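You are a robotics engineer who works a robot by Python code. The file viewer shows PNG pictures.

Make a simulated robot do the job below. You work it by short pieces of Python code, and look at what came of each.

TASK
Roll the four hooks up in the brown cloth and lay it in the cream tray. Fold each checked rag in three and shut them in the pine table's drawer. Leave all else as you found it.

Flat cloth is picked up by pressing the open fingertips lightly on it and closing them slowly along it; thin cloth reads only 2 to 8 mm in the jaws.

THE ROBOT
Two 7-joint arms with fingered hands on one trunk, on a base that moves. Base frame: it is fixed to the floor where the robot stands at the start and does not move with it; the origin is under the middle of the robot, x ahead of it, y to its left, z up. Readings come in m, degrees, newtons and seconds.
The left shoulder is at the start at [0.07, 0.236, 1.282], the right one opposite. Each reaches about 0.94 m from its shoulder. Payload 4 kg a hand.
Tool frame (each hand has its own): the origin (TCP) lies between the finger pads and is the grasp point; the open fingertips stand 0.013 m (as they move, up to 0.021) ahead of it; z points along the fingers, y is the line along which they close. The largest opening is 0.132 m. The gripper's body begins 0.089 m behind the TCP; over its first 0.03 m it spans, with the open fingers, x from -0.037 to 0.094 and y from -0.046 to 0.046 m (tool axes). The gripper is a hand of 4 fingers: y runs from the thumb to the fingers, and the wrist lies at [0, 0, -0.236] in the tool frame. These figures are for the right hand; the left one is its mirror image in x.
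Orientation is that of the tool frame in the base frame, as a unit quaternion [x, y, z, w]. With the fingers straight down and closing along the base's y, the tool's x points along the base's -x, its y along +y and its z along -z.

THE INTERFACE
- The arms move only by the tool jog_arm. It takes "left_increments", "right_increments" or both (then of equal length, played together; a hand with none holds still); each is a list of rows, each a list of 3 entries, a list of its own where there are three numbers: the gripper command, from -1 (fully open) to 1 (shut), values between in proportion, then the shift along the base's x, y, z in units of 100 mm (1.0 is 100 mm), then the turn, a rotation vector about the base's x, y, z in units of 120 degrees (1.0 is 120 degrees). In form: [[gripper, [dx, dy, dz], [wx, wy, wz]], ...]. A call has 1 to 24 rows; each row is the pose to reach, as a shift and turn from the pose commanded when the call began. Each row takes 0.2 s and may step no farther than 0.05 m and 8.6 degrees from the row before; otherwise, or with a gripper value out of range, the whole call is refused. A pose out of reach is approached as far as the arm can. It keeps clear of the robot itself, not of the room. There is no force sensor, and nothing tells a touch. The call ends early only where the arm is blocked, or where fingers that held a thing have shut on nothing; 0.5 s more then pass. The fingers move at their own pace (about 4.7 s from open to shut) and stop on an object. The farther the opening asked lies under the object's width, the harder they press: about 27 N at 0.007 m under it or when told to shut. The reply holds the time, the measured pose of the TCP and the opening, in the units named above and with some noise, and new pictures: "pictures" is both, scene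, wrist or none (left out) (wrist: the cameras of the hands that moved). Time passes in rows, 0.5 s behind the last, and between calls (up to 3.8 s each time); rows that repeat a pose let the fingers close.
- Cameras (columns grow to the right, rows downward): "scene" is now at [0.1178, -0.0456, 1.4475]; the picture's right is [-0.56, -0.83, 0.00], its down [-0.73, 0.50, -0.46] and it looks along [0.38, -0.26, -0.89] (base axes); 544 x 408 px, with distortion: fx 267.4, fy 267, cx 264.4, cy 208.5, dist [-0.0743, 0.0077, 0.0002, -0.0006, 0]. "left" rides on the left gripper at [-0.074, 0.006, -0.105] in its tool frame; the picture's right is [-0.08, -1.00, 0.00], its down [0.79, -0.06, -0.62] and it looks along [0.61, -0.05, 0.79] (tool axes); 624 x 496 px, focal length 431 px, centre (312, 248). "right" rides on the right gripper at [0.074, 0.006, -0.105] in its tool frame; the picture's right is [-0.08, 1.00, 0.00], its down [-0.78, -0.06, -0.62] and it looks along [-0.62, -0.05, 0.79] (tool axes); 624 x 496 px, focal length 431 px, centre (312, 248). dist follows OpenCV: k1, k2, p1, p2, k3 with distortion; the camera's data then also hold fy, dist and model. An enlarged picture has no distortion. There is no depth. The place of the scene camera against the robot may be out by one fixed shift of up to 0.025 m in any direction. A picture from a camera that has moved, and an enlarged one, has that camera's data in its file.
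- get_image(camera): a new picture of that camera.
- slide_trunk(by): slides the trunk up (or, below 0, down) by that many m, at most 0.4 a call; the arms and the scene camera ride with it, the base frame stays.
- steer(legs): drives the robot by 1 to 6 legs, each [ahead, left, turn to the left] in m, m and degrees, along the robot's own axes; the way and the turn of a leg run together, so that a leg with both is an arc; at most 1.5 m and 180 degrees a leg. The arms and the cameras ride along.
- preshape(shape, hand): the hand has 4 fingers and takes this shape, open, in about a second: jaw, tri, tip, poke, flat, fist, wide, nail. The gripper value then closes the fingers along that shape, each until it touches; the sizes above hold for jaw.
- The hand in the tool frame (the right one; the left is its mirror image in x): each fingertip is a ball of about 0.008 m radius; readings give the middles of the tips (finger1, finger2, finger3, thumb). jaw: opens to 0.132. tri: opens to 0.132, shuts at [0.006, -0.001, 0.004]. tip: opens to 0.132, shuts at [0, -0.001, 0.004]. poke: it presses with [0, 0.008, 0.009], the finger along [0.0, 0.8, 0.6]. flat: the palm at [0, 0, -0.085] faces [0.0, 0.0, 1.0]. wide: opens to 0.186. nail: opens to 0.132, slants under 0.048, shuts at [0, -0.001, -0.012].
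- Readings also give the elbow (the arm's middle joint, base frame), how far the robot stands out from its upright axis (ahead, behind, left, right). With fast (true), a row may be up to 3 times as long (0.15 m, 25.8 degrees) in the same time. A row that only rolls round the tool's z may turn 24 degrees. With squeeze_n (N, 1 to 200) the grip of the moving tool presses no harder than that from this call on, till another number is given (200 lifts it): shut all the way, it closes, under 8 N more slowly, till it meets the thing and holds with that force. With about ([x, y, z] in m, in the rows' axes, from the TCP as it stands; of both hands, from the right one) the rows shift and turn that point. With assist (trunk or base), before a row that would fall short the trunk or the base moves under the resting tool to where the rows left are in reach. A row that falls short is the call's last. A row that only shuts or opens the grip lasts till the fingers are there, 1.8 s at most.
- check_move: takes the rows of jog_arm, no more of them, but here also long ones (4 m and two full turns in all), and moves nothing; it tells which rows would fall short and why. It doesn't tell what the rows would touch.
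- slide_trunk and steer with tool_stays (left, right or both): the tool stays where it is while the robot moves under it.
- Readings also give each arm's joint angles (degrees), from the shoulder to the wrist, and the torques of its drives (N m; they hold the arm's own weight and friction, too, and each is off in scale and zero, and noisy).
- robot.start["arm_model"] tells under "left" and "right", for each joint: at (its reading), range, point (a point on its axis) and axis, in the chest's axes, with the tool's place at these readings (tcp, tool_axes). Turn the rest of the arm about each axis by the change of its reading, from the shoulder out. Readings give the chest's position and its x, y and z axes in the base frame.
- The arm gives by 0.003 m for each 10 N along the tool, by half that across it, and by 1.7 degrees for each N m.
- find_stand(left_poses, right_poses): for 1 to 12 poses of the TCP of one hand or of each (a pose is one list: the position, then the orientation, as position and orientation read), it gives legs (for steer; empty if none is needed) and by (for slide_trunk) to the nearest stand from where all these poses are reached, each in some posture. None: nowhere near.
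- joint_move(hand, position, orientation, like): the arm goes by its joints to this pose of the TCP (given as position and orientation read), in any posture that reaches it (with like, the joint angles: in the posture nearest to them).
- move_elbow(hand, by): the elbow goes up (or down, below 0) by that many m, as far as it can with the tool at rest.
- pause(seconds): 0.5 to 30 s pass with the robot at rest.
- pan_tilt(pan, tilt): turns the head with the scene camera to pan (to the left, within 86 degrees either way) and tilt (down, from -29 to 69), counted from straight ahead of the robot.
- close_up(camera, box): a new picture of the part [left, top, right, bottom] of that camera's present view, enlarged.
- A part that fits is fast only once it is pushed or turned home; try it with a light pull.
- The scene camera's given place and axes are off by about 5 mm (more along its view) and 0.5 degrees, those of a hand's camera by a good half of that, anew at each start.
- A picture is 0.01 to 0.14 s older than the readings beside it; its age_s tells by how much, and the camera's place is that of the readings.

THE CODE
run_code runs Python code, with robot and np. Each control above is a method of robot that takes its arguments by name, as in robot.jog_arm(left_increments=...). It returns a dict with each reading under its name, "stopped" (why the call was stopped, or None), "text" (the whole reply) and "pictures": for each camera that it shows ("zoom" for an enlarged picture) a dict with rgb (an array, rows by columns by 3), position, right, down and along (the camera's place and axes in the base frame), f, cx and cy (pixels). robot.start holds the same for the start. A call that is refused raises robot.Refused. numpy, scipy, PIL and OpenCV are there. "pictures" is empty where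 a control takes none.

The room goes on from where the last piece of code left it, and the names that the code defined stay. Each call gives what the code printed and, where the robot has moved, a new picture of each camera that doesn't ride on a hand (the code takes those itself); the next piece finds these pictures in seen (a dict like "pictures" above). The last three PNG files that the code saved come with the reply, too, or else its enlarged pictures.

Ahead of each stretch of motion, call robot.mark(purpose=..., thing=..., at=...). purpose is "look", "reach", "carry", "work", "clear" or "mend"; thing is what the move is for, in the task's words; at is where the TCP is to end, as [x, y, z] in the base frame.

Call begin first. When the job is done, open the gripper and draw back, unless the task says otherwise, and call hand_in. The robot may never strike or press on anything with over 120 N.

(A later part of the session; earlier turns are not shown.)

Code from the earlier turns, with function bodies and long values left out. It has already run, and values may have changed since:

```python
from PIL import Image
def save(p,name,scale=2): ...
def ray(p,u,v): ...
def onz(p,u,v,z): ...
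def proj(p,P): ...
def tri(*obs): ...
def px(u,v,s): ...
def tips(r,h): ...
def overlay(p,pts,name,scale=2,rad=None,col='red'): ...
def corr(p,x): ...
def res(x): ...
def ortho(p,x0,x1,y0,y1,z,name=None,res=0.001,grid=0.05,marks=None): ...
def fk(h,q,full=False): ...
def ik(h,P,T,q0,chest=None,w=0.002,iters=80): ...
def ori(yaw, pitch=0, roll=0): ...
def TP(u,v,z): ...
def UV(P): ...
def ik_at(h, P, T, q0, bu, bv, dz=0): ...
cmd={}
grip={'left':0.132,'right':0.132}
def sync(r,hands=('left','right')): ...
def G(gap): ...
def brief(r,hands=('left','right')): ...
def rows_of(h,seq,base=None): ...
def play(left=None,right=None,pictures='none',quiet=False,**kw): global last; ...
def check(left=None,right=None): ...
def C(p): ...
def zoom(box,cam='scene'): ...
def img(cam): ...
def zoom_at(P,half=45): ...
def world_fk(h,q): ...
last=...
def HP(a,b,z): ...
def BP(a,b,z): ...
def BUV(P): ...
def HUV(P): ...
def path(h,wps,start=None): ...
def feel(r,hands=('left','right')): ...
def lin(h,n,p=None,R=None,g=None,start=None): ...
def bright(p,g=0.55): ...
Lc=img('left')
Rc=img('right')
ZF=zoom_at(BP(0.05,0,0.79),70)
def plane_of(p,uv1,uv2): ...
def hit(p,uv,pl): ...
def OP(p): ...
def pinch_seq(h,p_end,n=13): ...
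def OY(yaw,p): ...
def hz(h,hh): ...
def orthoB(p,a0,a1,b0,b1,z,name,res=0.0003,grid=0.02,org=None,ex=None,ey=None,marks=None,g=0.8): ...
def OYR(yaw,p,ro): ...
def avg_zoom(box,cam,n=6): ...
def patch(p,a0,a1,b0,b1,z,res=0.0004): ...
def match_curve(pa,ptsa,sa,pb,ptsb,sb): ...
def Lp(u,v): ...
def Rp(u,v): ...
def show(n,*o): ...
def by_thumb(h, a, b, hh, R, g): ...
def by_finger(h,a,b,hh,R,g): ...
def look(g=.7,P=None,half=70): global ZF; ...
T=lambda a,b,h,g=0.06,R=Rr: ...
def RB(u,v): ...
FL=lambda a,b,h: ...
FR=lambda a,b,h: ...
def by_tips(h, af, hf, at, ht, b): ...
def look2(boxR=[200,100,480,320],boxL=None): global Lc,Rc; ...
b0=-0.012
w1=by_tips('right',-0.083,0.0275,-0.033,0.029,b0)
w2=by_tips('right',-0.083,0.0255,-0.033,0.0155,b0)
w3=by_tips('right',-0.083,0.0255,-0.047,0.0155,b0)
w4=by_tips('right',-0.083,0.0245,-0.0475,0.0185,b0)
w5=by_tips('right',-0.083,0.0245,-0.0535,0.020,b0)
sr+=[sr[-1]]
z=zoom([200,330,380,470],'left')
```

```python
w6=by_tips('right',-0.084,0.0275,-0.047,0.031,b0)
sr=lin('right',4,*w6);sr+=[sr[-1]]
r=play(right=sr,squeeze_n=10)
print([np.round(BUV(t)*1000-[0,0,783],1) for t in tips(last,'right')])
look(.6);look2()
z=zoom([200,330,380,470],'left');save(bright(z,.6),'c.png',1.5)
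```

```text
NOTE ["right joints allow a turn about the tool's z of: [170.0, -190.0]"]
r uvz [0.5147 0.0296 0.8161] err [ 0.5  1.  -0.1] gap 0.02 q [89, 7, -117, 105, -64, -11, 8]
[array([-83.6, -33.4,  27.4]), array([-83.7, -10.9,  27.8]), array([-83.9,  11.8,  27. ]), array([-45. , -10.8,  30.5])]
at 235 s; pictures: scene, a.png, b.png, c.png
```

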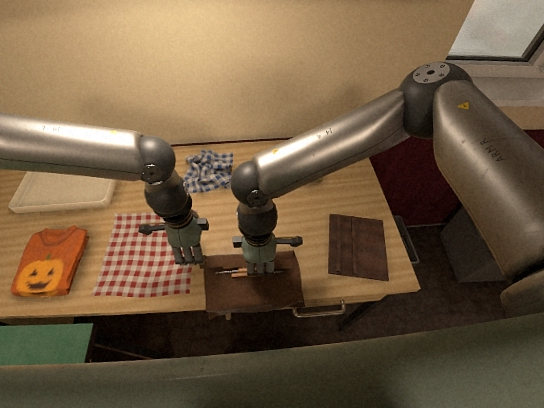

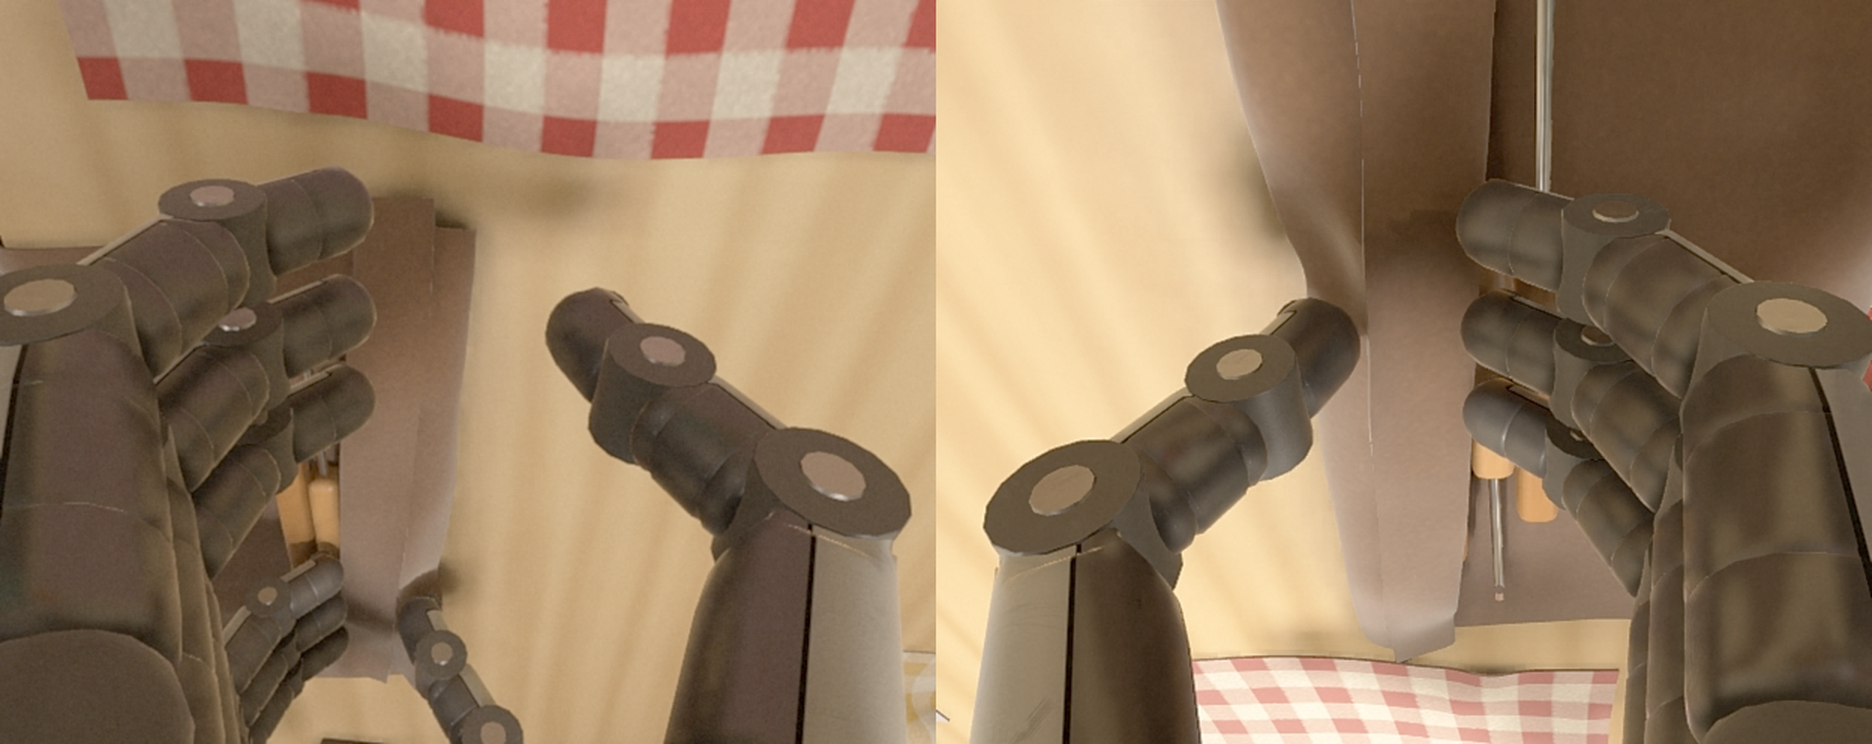

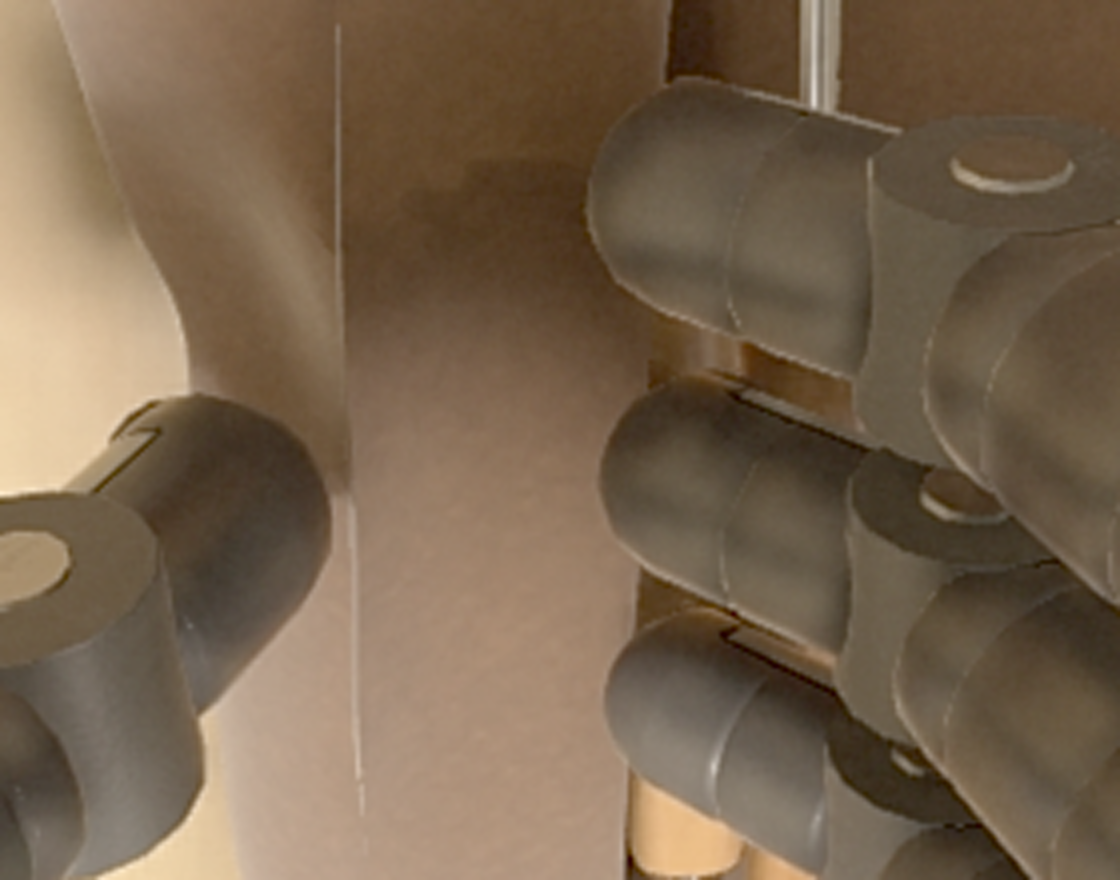

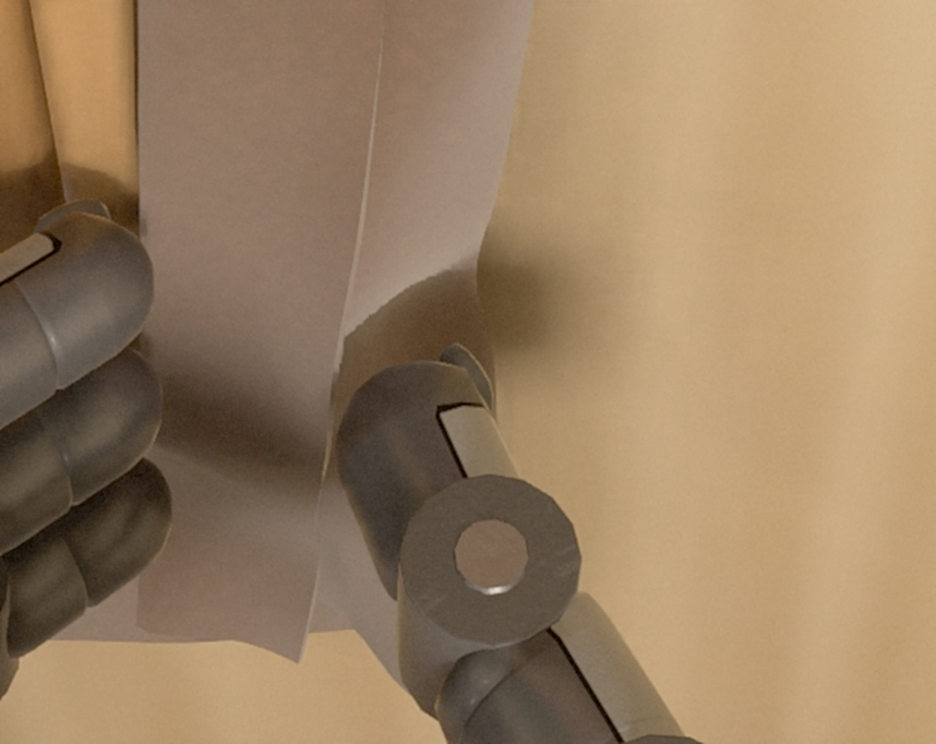

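```python
Rt=cmd['right'][1];gt=grip['right']
off=tips(last,'right')[3]-np.array(last['right_position'])
TT=lambda a,h,b=b0: BP(a,b,0.783+h)-off
sr=path('right',[(2,TT(-0.050,0.032),Rt,gt),(2,TT(-0.057,0.0355),Rt,gt),(3,TT(-0.068,0.037),Rt,gt)])
r=play(right=sr+[sr[-1]],squeeze_n=10)
print([np.round(BUV(t)*1000-[0,0,783],1) for t in tips(last,'right')])
look(.6);look2()
z=zoom([170,330,350,470],'left');save(bright(z,.6),'c.png',1.5)
```

```text
NOTE ["right joints allow a turn about the tool's z of: [160.0, -200.0]"]
r uvz [0.4917 0.0299 0.8224] err [ 0.1  0.9 -0.2] gap 0.0203 q [89, 7, -116, 110, -66, -12, 13]
[array([-106.6,  -33.7,   33.8]), array([-106.7,  -11.2,   34.1]), array([-106.8,   11.5,   33.2]), array([-68. , -11.1,  36.8])]
at 237 s; pictures: scene, a.png, b.png, c.png
```

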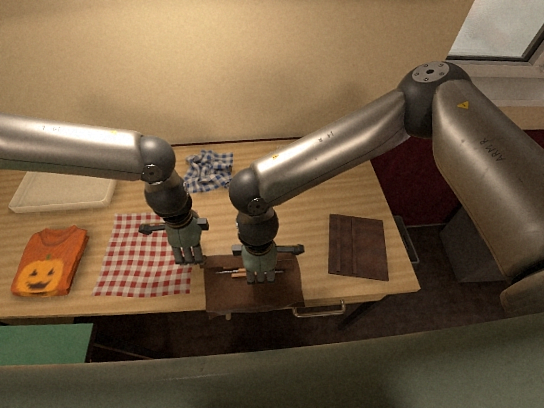

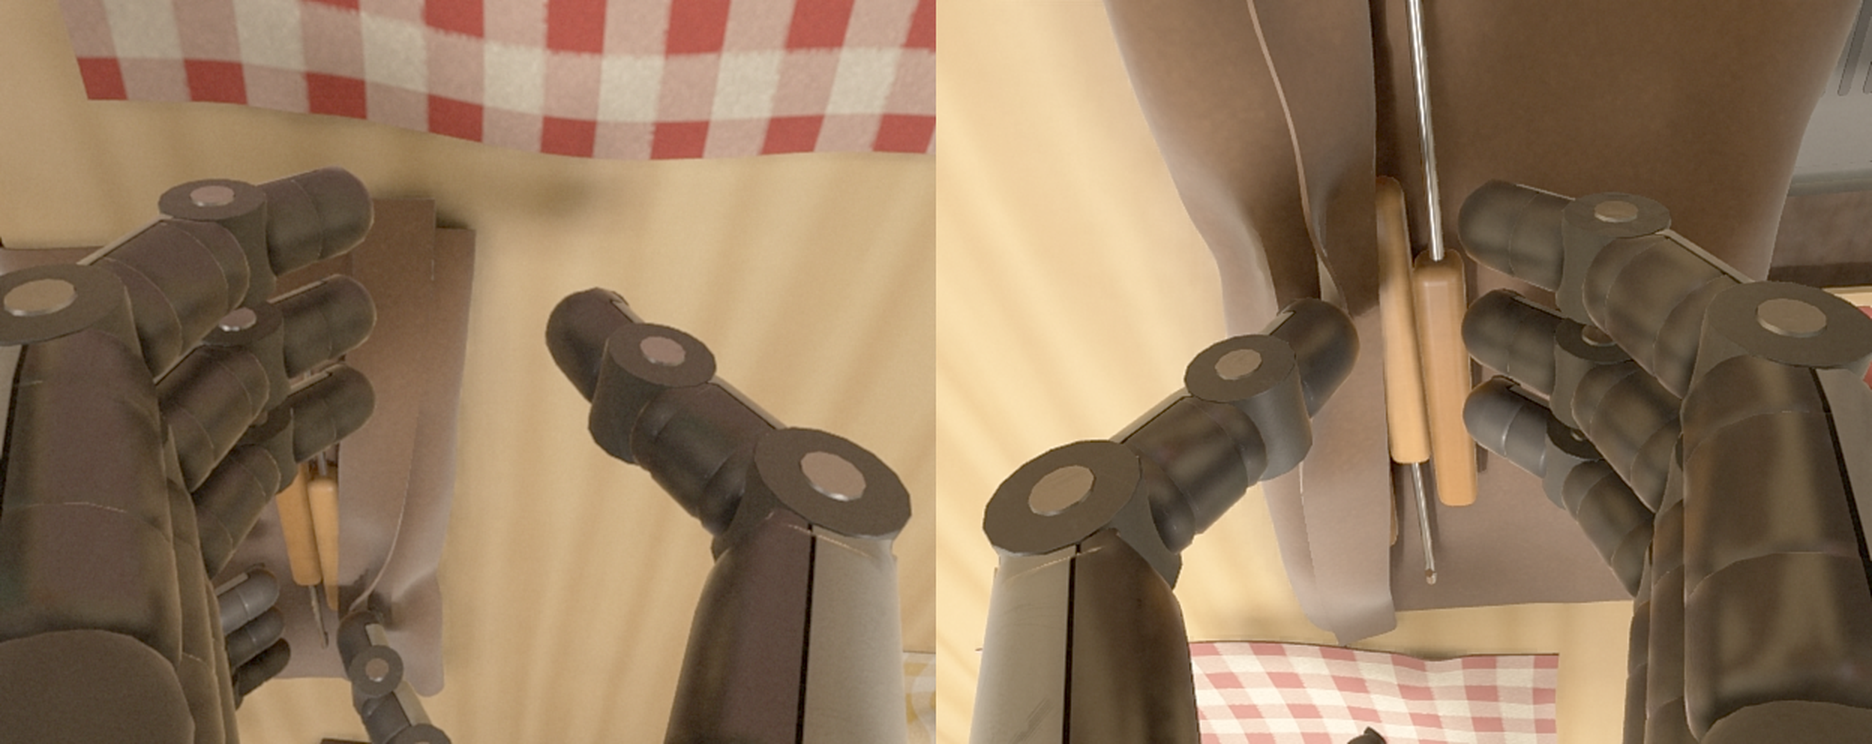

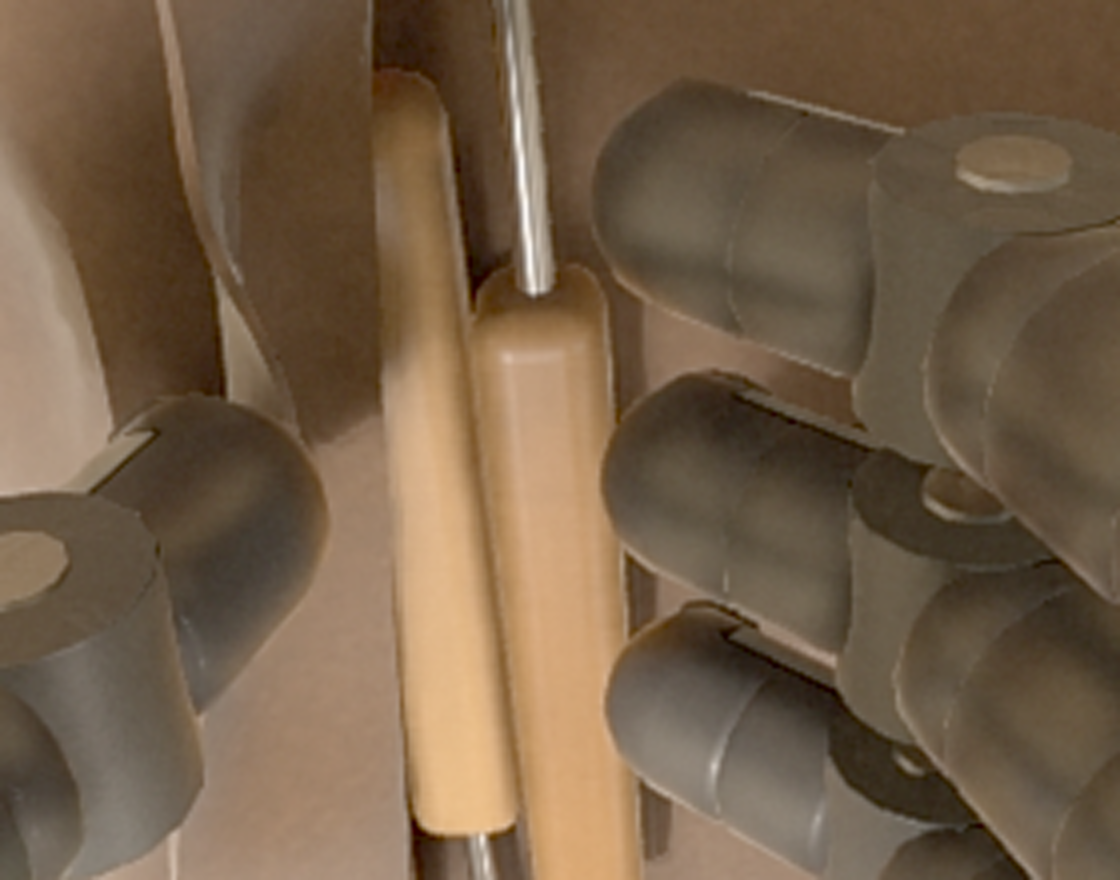

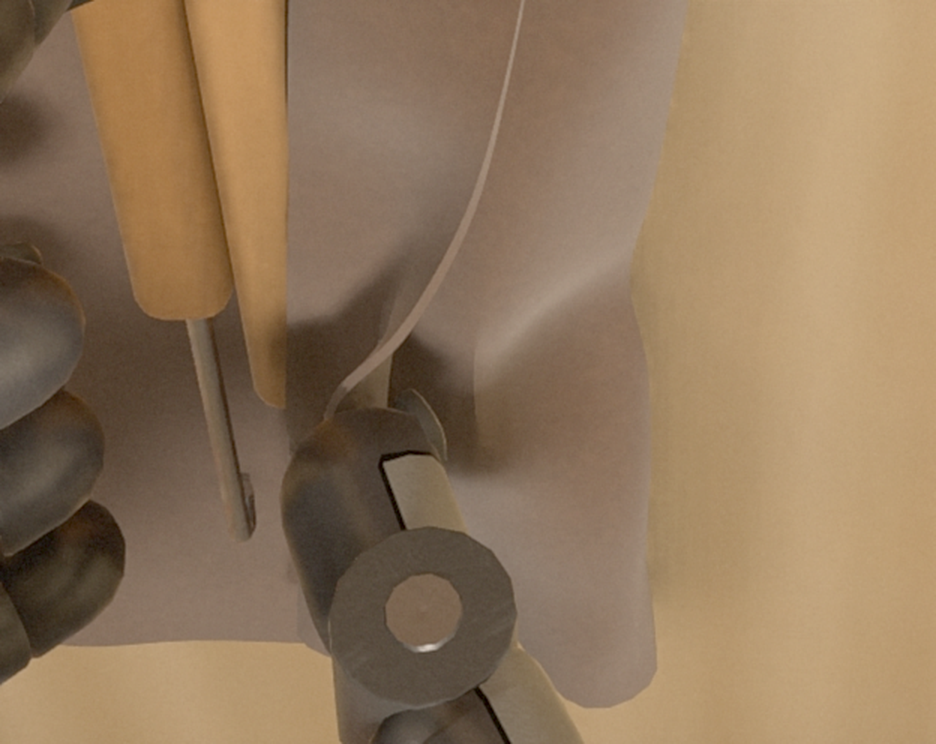

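```python
sr=path('right',[(3,TT(-0.076,0.032),Rt,gt),(3,TT(-0.088,0.0285),Rt,gt)])
r=play(right=sr+[sr[-1]],squeeze_n=10)
print([np.round(BUV(t)*1000-[0,0,783],1) for t in tips(last,'right')])
look(.6);look2()
z=zoom([140,330,320,470],'left');save(bright(z,.6),'c.png',1.5)
```

```text
NOTE ["right joints allow a turn about the tool's z of: [160.0, -200.0]"]
r uvz [0.4714 0.0298 0.8141] err [-0.2  0.3  0. ] gap 0.0203 q [87, 6, -117, 112, -66, -15, 15]
[array([-126.9,  -34.3,   25.5]), array([-127. ,  -11.8,   25.8]), array([-127.1,   10.9,   24.9]), array([-88.2, -11.7,  28.5])]
at 239 s; pictures: scene, a.png, b.png, c.png
```

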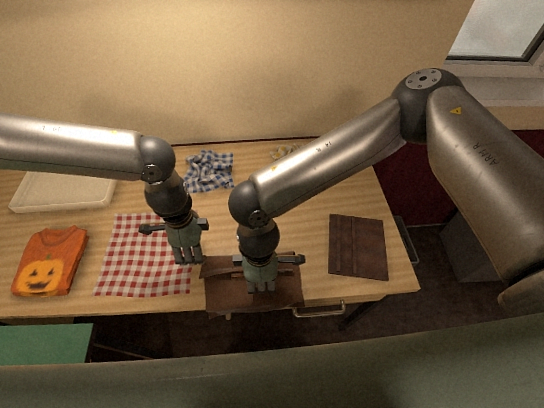

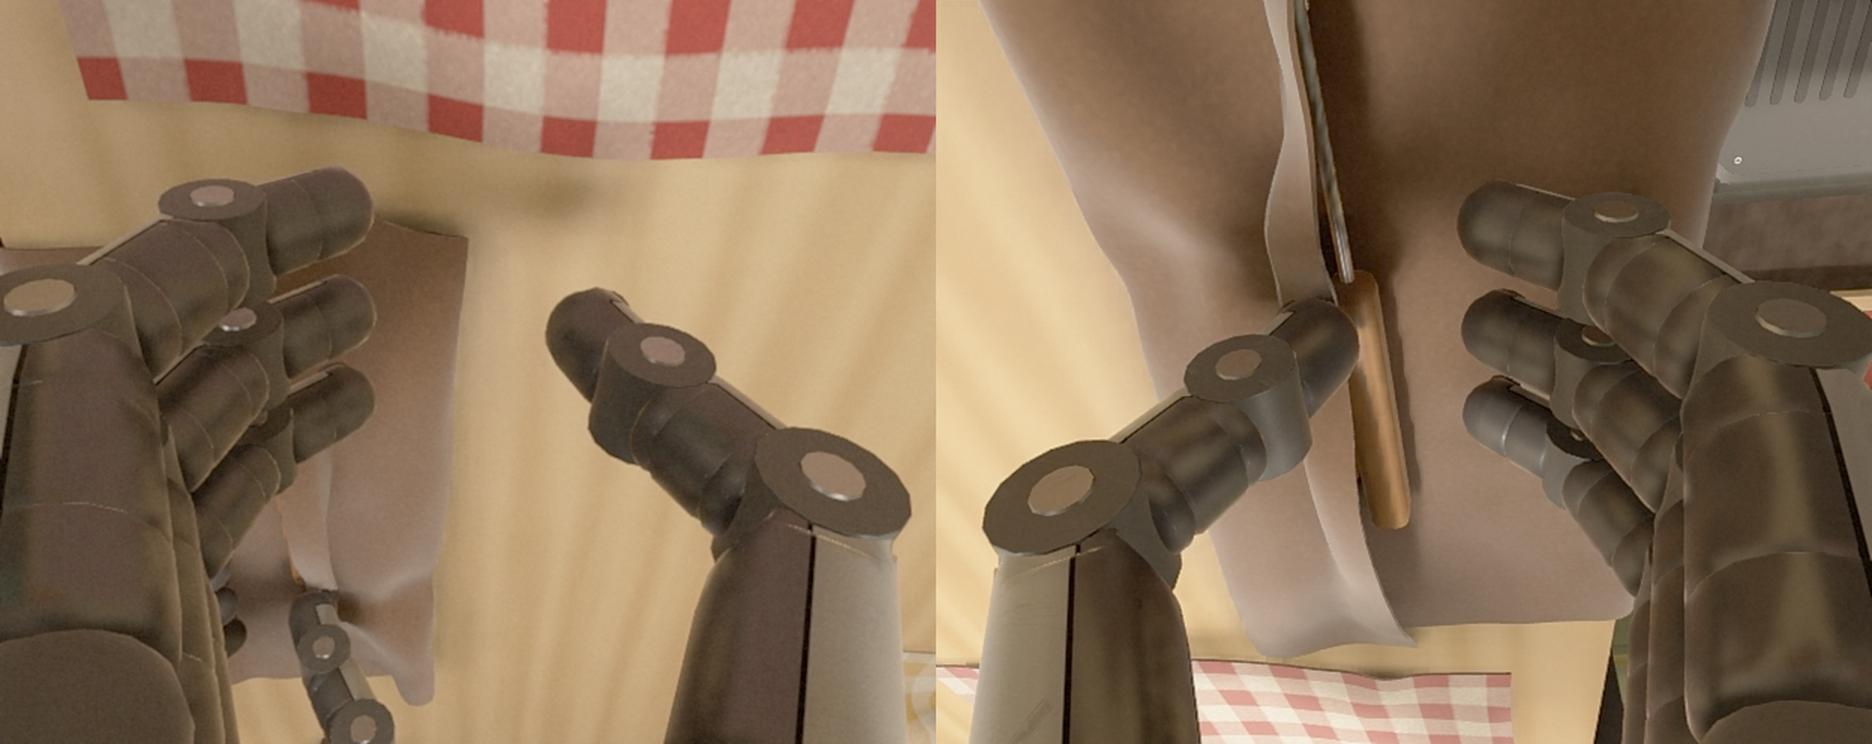

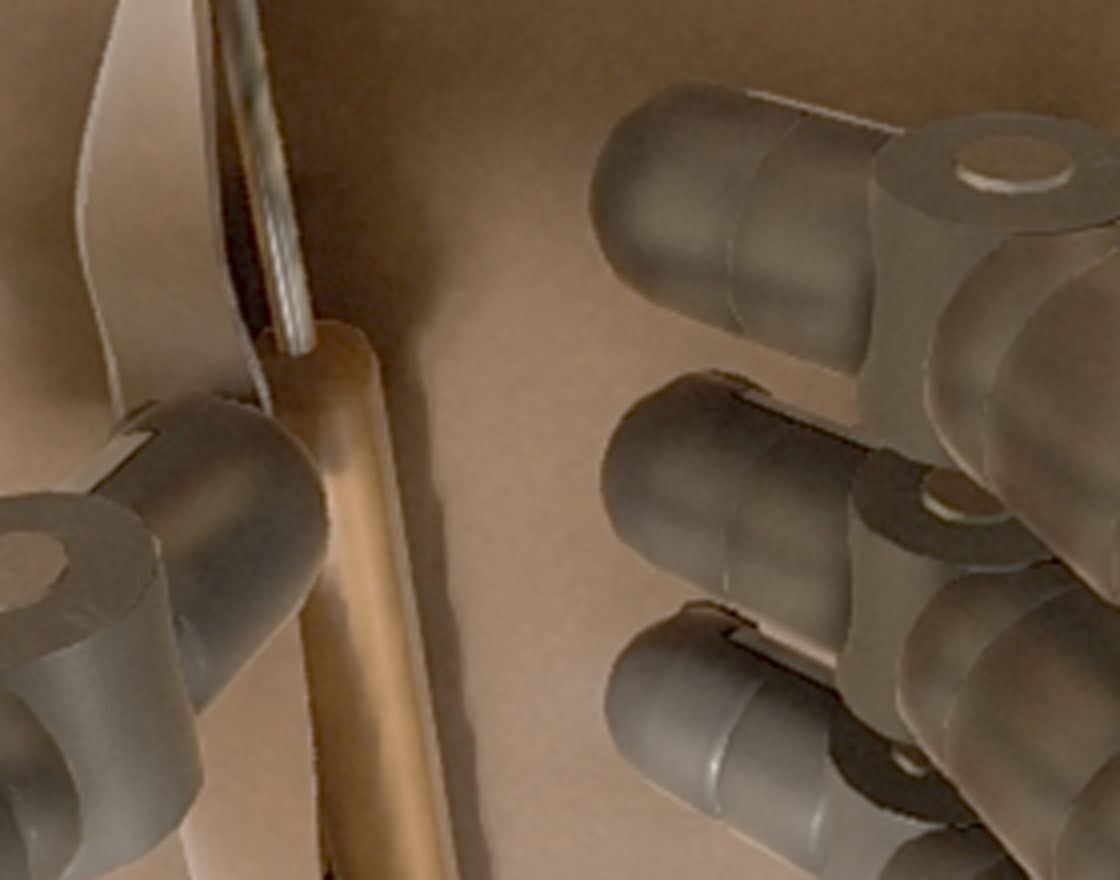

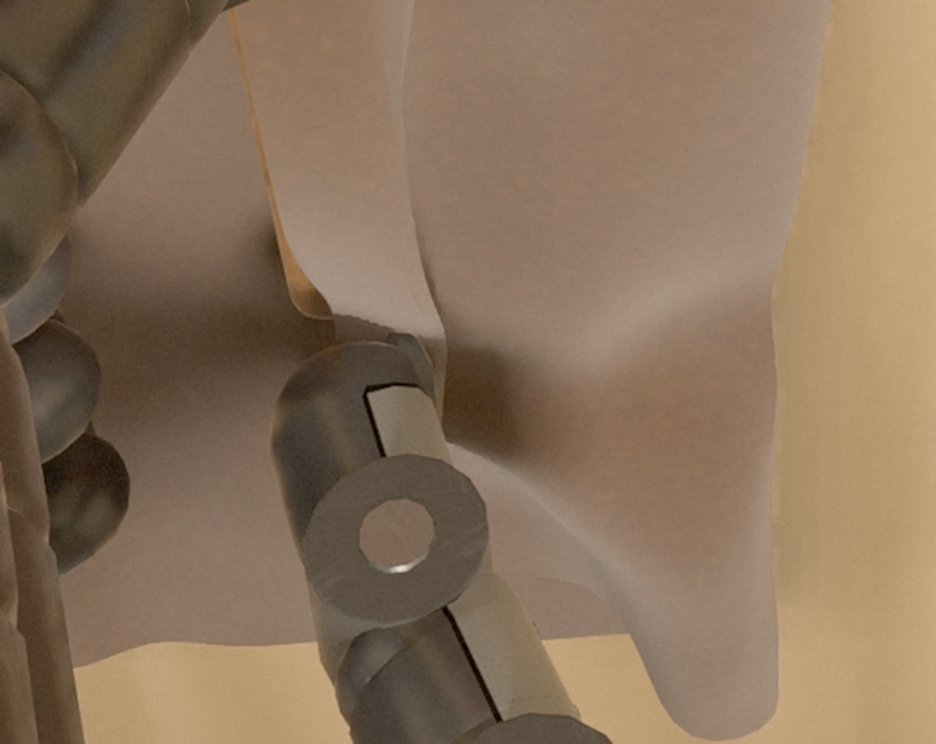

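```python
sr=path('right',[(2,TT(-0.098,0.0285),Rt,gt),(2,TT(-0.108,0.038),Rt,0.025),(6,BP(-0.19,-0.065,hz('right',0.065)),OP(0),0.05)])
sl=path('left',[(4,None,None,None),(6,BP(-0.19,0.10,hz('left',0.065)),OP(0),0.05)])
robot.mark(purpose='reach',thing='near edge of the brown cloth',at=BP(-0.19,-0.065,hz('right',0.065)).tolist())
r=play(left=sl,right=sr,squeeze_n=10)
look(.6,BP(-0.10,0.02,0.80),55)
```

```text
NOTE ["left joints allow a turn about the tool's z of: [190.0, -150.0]", "right joints allow a turn about the tool's z of: [140.0, -200.0]"]
l uvz [0.3942 0.144  0.85  ] err [ 0.7 -0.1 -0. ] gap 0.0495 q [93, 21, -122, 137, -66, -20, 19]
r uvz [ 0.389  -0.0208  0.8544] err [ 0.   0.1 -0.1] gap 0.0483 q [91, 12, -116, 132, -69, -17, 29]
at 241 s; pictures: scene, a.png, c.png
```

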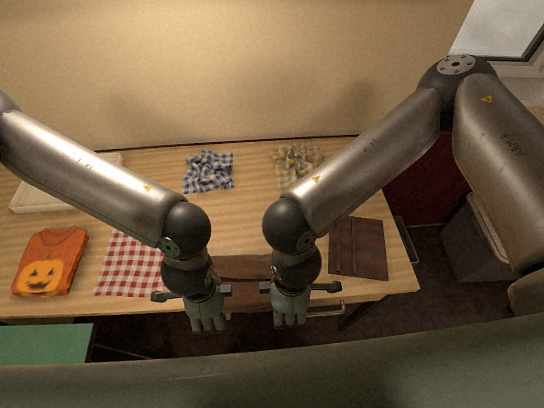

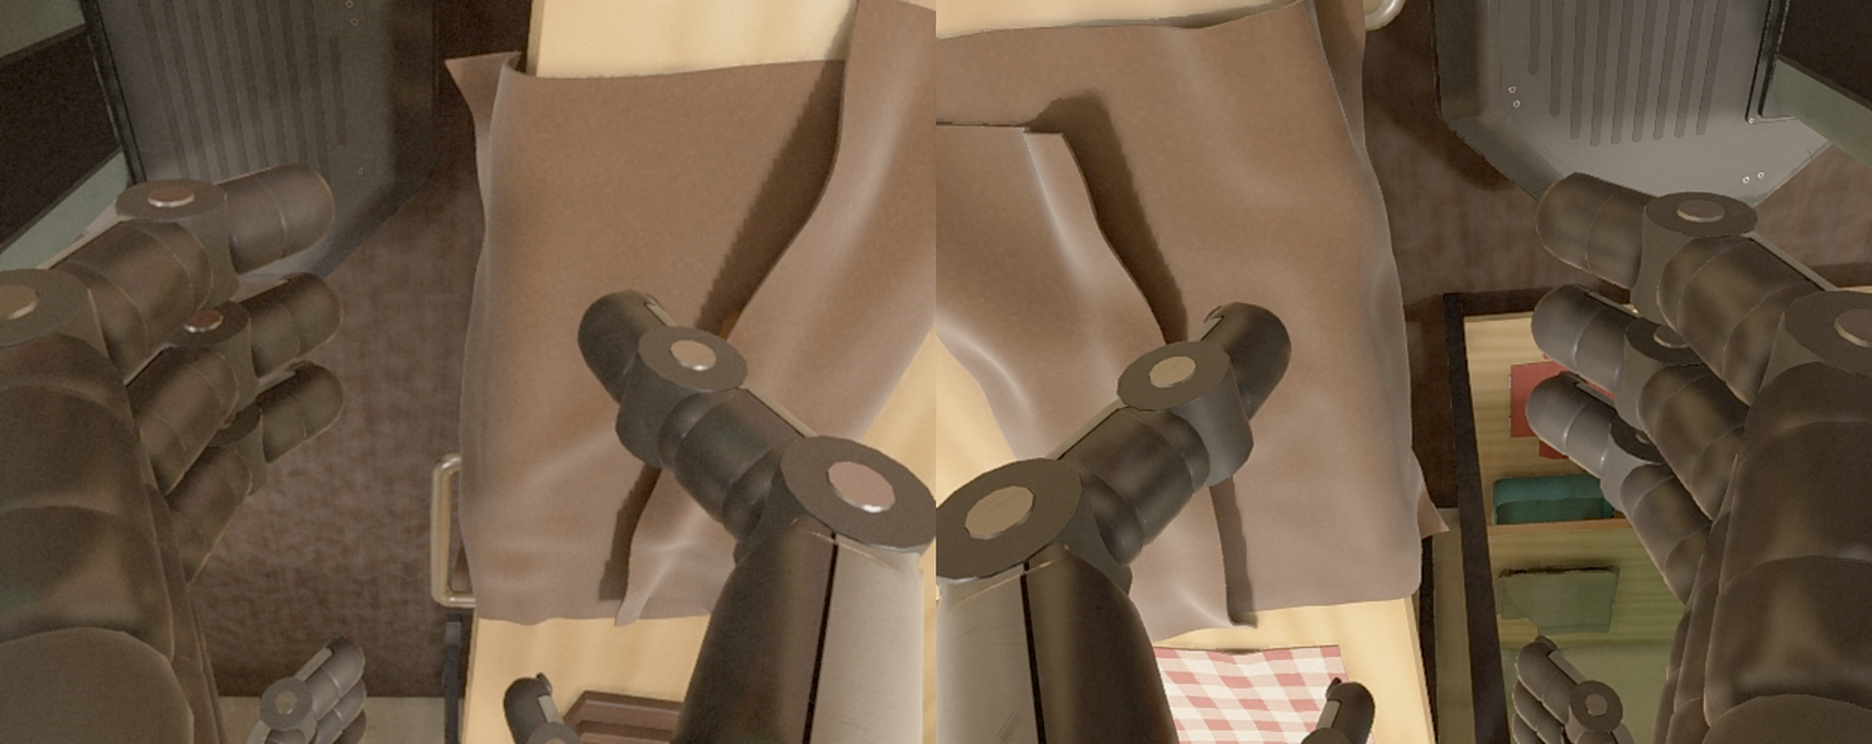

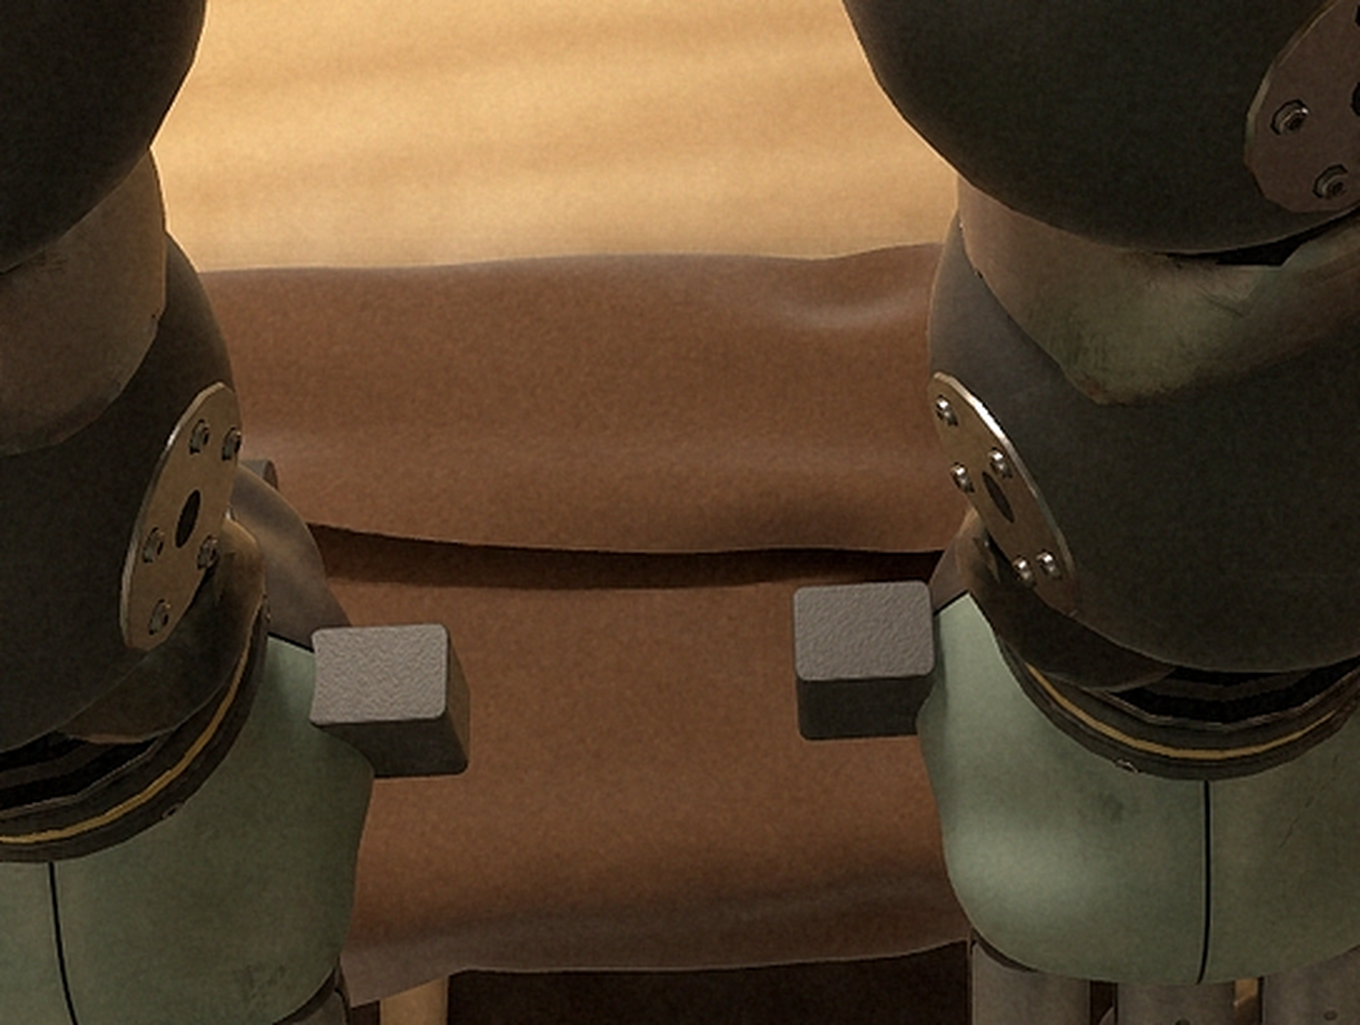

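```python
eS=[(352,1005),(400,993),(450,972),(520,969),(650,968),(800,962),(900,953),(965,942)]
eL=[(446,60),(470,105),(477,160),(484,230),(476,300),(466,370),(459,440),(460,520),(468,590),(476,618)]
eRr=[(1362,0),(1365,90),(1365,150),(1385,200),(1396,270),(1408,360),(1410,430),(1422,480),(1449,530)];eRr=[(u-936,v) for u,v in eRr]
for o in match_curve(ZF,eS,2.5,Lc,eL,1.5):
    if o: print('L',np.round(BUV(o[0])*1000-[0,0,783],0),o[1])
def mc(pa,ptsa,sa,pb,ptsb,sb,z0=0.72,z1=0.9):
    B=np.array(ptsb,float);B=np.concatenate([np.linspace(B[i],B[i+1],25) for i in range(len(B)-1)]);out=[]
    for uv in ptsa:
        c=[tri((pa,*px(*uv,sa)),(pb,*px(*w,sb))) for w in B];c=[x for x in c if z0<x[0][2]<z1]
        if c: X,e=min(c,key=lambda x:x[1][0]);out.append((X,e[0]))
    return out
for nm,c,e in(('L',Lc,eL),('R',Rc,eRr)):
    for o in mc(ZF,eS,2.5,c,e,1.5): print(nm,np.round(BUV(o[0])*1000-[0,0,783],0),o[1])
show('Lcorner',(Lc,*px(446,60,1.5)),(Rc,*px(1449-936,530,1.5)))
for nm,c,pts in(('tableL',Lc,[(533,5),(527,70),(478,640),(468,735)]),('tableR',Rc,[(1412-936,600),(1425-936,735)])):
    print(nm,[np.round(BUV(onz(c,*px(u,v,1.5),0.7825))[:2]*1000).tolist() for u,v in pts])
z1=zoom([260,10,400,420],'left');z2=zoom([230,0,370,410],'right')
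Image.fromarray(np.concatenate([bright(z1,.6)['rgb'],bright(z2,.6)['rgb']],1)).save('b.png')
orthoB(ZF,-0.22,0.0,-0.15,0.15,0.80,'c.png')
```

```text
L [-187.   88.   -7.] 0.0046
L [-186.   79.   -7.] 0.0035
L [-185.   70.   -8.] 0.0016
L [-185.   55.   -7.] 0.0015
L [-186.   29.   -7.] 0.0017
L [-186.   -2.   -8.] 0.0019
L [-185.  -22.   -8.] 0.0023
L [-184.  -35.   -7.] 0.0022
L [-184.   94.  -40.] 0.0001
L [-182.   84.  -41.] 0.0001
L [-182.   72.  -28.] 0.0
L [-182.   58.  -29.] 0.0001
L [-182.   31.  -31.] 0.0001
L [-183.   -1.  -30.] 0.0
L [-183.  -22.  -26.] 0.0001
L [-182.  -36.  -25.] 0.0001
R [-186.   93.  -35.] 0.0004
R [-186.   82.  -25.] 0.0004
R [-186.   70.  -14.] 0.0012
R [-188.   55.   -3.] 0.0
R [-185.   30.  -19.] 0.0
R [-186.   -1.  -19.] 0.0001
R [-185.  -22.  -17.] 0.0
R [-185.  -35.  -11.] 0.0001
Lcorner [-198.  131.  -33.] [0.0005, 0.0005]
tableL [[-177.0, 151.0], [-176.0, 137.0], [-166.0, -128.0], [-164.0, -235.0]]
tableR [[-178.0, 142.0], [-175.0, 292.0]]
at 241 s; pictures: b.png, c.png
```

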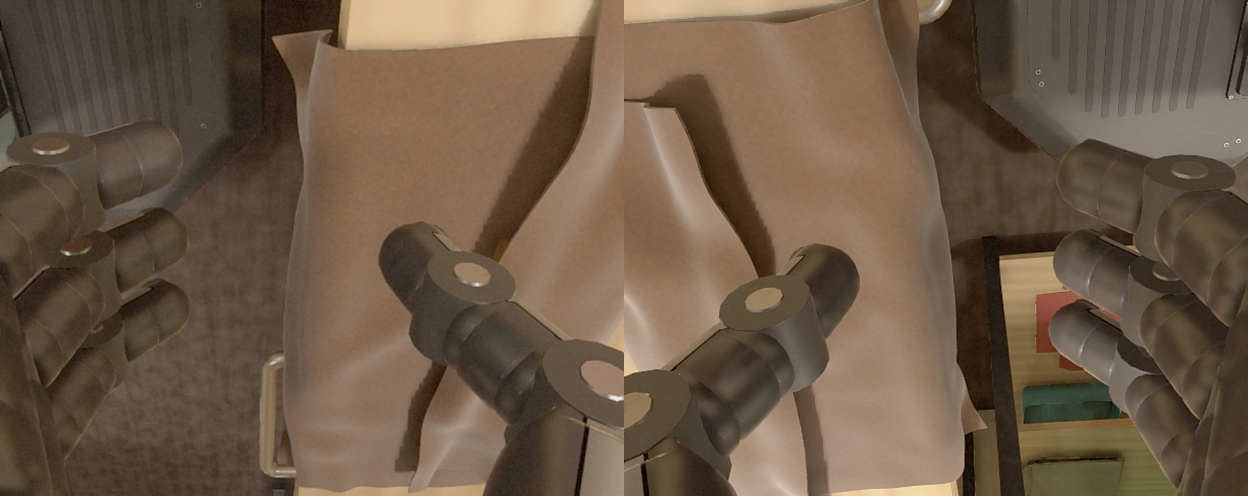

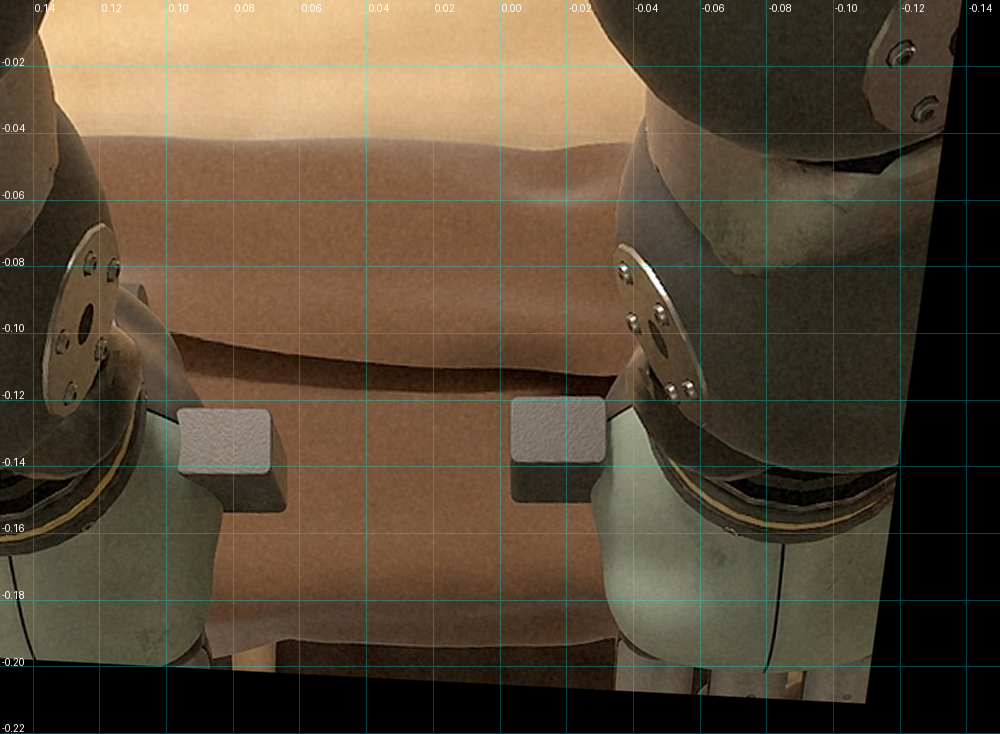

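```python
EA=lambda b:-0.1715-0.033*b   # table's front edge in the brown frame
bl,br=0.093,-0.062
Rp_=OP(32);gp=0.047
pl=by_finger('left',EA(bl)-0.0095,bl,-0.023,Rp_,gp);pr=by_finger('right',EA(br)-0.0095,br,-0.023,Rp_,gp)
print(BUV(pl),BUV(pr))
for h,p in(('left',pl),('right',pr)): print(BUV(p+Rp_@np.array([0,-(gp/2+0.009),0.004])))
sl=path('left',[(10,pl,Rp_,gp)]);sr=path('right',[(10,pr,Rp_,gp)])
check(left=sl,right=sr)
print({h:[(j['range']) for j in robot.start['arm_model'][h]['joints']] if 'joints' in robot.start['arm_model'][h] else robot.start['arm_model'][h].keys() for h in('left','right')})
```

```text
[-0.16    0.093   0.7779] [-0.1549 -0.062   0.7824]
[-0.1303  0.093   0.7918]
[-0.1252 -0.062   0.7963]
left hand would fall short: row 5, 6, 7, 8, 9, 10 (row 5: the arm would meet the other arm; short by 0.01 m and 3.0 degrees; another posture of the arm reaches the last pose; with assist the robot looks for a place from which the rows are in reach)
left fingertips at the last pose, as now bent (base frame): [[0.413, 0.12, 0.756], [0.41, 0.097, 0.756], [0.407, 0.075, 0.756], [0.465, 0.09, 0.793]]
right fingertips at the last pose, as now bent (base frame): [[0.393, -0.079, 0.76], [0.396, -0.056, 0.76], [0.399, -0.034, 0.76], [0.451, -0.064, 0.797]]
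{'left': dict_keys(['at', 'range', 'point', 'axis', 'slides', 'tcp', 'tool_axes']), 'right': dict_keys(['at', 'range', 'point', 'axis', 'slides', 'tcp', 'tool_axes'])}
at 241 s; pictures: scene
```

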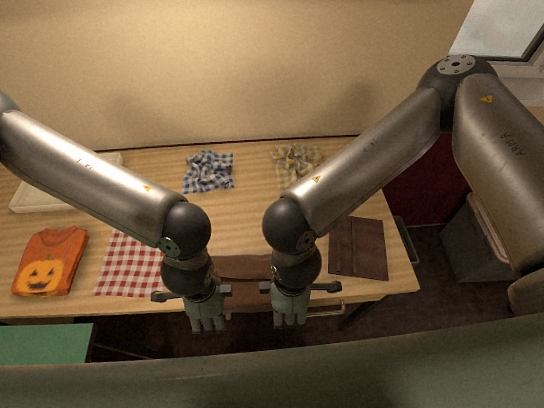

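```python
print(robot.start['arm_model']['left']['range'],robot.start['arm_model']['right']['range'])
print(UV([last['robot x, y, heading'][0],last['robot x, y, heading'][1],0]))
for bu in(0.112,0.05,0.0):
  for h,p in(('left',pl),('right',pr)): print(bu,h,ik_at(h,p,Rp_,last[h+'_joint angles'],bu,0.0275))
for bl_,br_,pp in((0.105,-0.075,32),(0.115,-0.09,32),(0.105,-0.075,26)):
    R_=OP(pp);a=by_finger('left',EA(bl_)-0.0095,bl_,-0.023,R_,gp);b=by_finger('right',EA(br_)-0.0095,br_,-0.023,R_,gp)
    print(bl_,br_,pp);check(left=path('left',[(10,a,R_,gp)]),right=path('right',[(10,b,R_,gp)]))
```

```text
[[-66.0, 170.0], [-23.0, 147.0], [-147.0, 147.0], [2.0, 144.0], [-84.0, 84.0], [-115.0, 115.0], [-172.0, 172.0]] [[-66.0, 170.0], [-23.0, 147.0], [-147.0, 147.0], [2.0, 144.0], [-84.0, 84.0], [-115.0, 115.0], [-172.0, 172.0]]
[0.1116 0.0275 0.    ]
0.112 left (array([  79.,   -3., -145.,  131.,  -82.,  -61.,   62.]), np.float64(0.0071), np.float64(4.5), array([0.51, 0.23, 1.19]))
0.112 right (array([  82.,  -21., -139.,  120.,  -82.,  -49.,   61.]), np.float64(0.0013), np.float64(0.8), array([ 0.49, -0.06,  1.21]))
0.05 left (array([  79.,   10., -137.,  126.,  -79.,  -64.,   43.]), np.float64(0.0), np.float64(0.0), array([0.45, 0.31, 1.19]))
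0.05 right (array([  82.,   -8., -132.,  115.,  -75.,  -52.,   38.]), np.float64(0.0), np.float64(0.0), array([ 0.45, -0.14,  1.21]))
0.0 left (array([  85.,   18., -138.,  123.,  -58.,  -60.,   17.]), np.float64(0.0), np.float64(0.0), array([0.4 , 0.35, 1.23]))
0.0 right (array([  85.,   -3., -131.,  110.,  -64.,  -49.,   22.]), np.float64(0.0), np.float64(0.0), array([ 0.41, -0.16,  1.23]))
0.105 -0.075 32
left hand would fall short: row 6, 7, 8, 9, 10 (row 6: the arm would meet the other arm; short by 0.006 m and 2.0 degrees; another posture of the arm reaches the last pose; with assist the robot looks for a place from which the rows are in reach)
left fingertips at the last pose, as now bent (base frame): [[0.414, 0.132, 0.756], [0.411, 0.109, 0.756], [0.408, 0.087, 0.756], [0.467, 0.102, 0.793]]
right fingertips at the last pose, as now bent (base frame): [[0.392, -0.092, 0.76], [0.395, -0.069, 0.76], [0.398, -0.047, 0.76], [0.45, -0.077, 0.797]]
0.115 -0.09 32
left hand would fall short: row 8, 9, 10 (row 8: the arm would meet the other arm; short by 0.005 m and 2.0 degrees; another posture of the arm reaches the last pose; with assist the robot looks for a place from which the rows are in reach)
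left fingertips at the last pose, as now bent (base frame): [[0.415, 0.142, 0.756], [0.412, 0.119, 0.756], [0.409, 0.096, 0.756], [0.467, 0.112, 0.793]]
right fingertips at the last pose, as now bent (base frame): [[0.391, -0.107, 0.76], [0.393, -0.084, 0.76], [0.396, -0.062, 0.76], [0.449, -0.091, 0.797]]
0.105 -0.075 26
every row is in reach
left fingertips at the last pose, as now bent (base frame): [[0.414, 0.132, 0.756], [0.411, 0.109, 0.756], [0.408, 0.087, 0.756], [0.47, 0.102, 0.787]]
right fingertips at the last pose, as now bent (base frame): [[0.392, -0.092, 0.76], [0.395, -0.069, 0.76], [0.398, -0.047, 0.76], [0.453, -0.077, 0.791]]
at 241 s; pictures: scene
```

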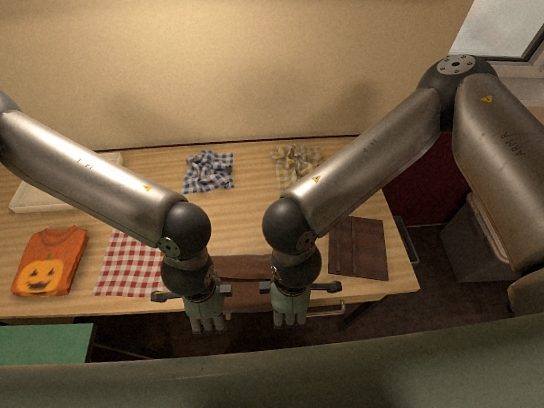

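```python
robot.mark(purpose='reach',thing='near edge of the brown cloth',at=pl.tolist())
r=robot.steer(legs=[[-0.08,0,0]],tool_stays='both');last=r;print(r['text'][:1200])
brief(r)
sync(r)
Rz=OP(-2);g=0.05
TL=lambda a,h,R=Rz,g=g:by_thumb('left',a,bl,h,R,g)
TR=lambda a,h,R=Rz,g=g:by_thumb('right',a,br,h,R,g)
```

```text
t: 243.8
left_position: [0.4063, 0.1045, 0.85]
left_orientation: [-0.66, 0.751, -0.001, 0.003]
left_finger_gap: 0.0498
left_shape: jaw
left_fingertips: [[-0.023, 0.0328, 0.0057], [0.0003, 0.033, 0.0048], [0.0232, 0.0323, 0.0045], [0.0004, -0.0343, 0.0039]]
left_joint angles: [95.0, 25.4, -120.4, 124.8, -64.1, -12.3, 3.5]
left_joint torques: [16.05, 0.32, 6.81, 2.06, -0.27, -0.19, -0.1]
left_elbow: [0.4589, 0.3481, 1.292]
right_position: [0.3848, -0.0585, 0.8544]
right_orientation: [-0.661, 0.751, 0.003, 0.002]
right_finger_gap: 0.0485
right_shape: jaw
right_fingertips: [[0.0234, 0.0328, 0.0062], [-0.0004, 0.0334, 0.0063], [-0.0224, 0.0334, 0.0055], [-0.0002, -0.0341, 0.0038]]
right_joint angles: [92.2, 16.6, -115.0, 120.8, -67.3, -10.6, 13.4]
right_joint torques: [19.02, -0.21, 7.85, 0.52, -0.04, 0.0, 0.01]
right_elbow: [0.412, -0.3181, 1.2801]
trunk travel left (down, up): [-0.759, 0.181]
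robot x, y, heading: [0.0331, 0.0259, -5.5]
stands out: [0.48, 0.29, 0.43, 0.38]
chest position: [0.0358, 0.0268, 1.2797]
chest axes: [[0.9955, -0.0946, -0.0034], [0.0946, 0.9955, -0.0003], [0.0034, 0.0, 1.0]]
head pan, tilt: [-5.1, 54.9]
l uvz [0.3942 0.1436 0.85  ] err [ 0.6 -0.4 -0. ] gap 0.0498 q [95, 25, -120, 125, -64, -12, 4]
r uvz [ 0.3887 -0.0207  0.8544] err [-0.3  0.3 -0.1] gap 0.0485 q [92, 17, -115, 121, -67, -11, 13]
at 244 s; pictures: scene
```

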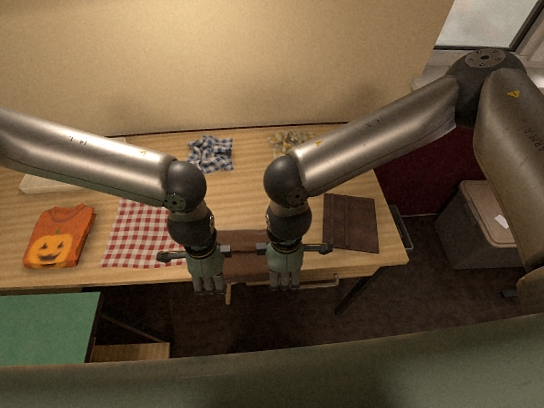

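```python
look(.6,BP(-0.15,0.01,0.78),50)
```

```text
at 244 s; pictures: a.png, c.png
```

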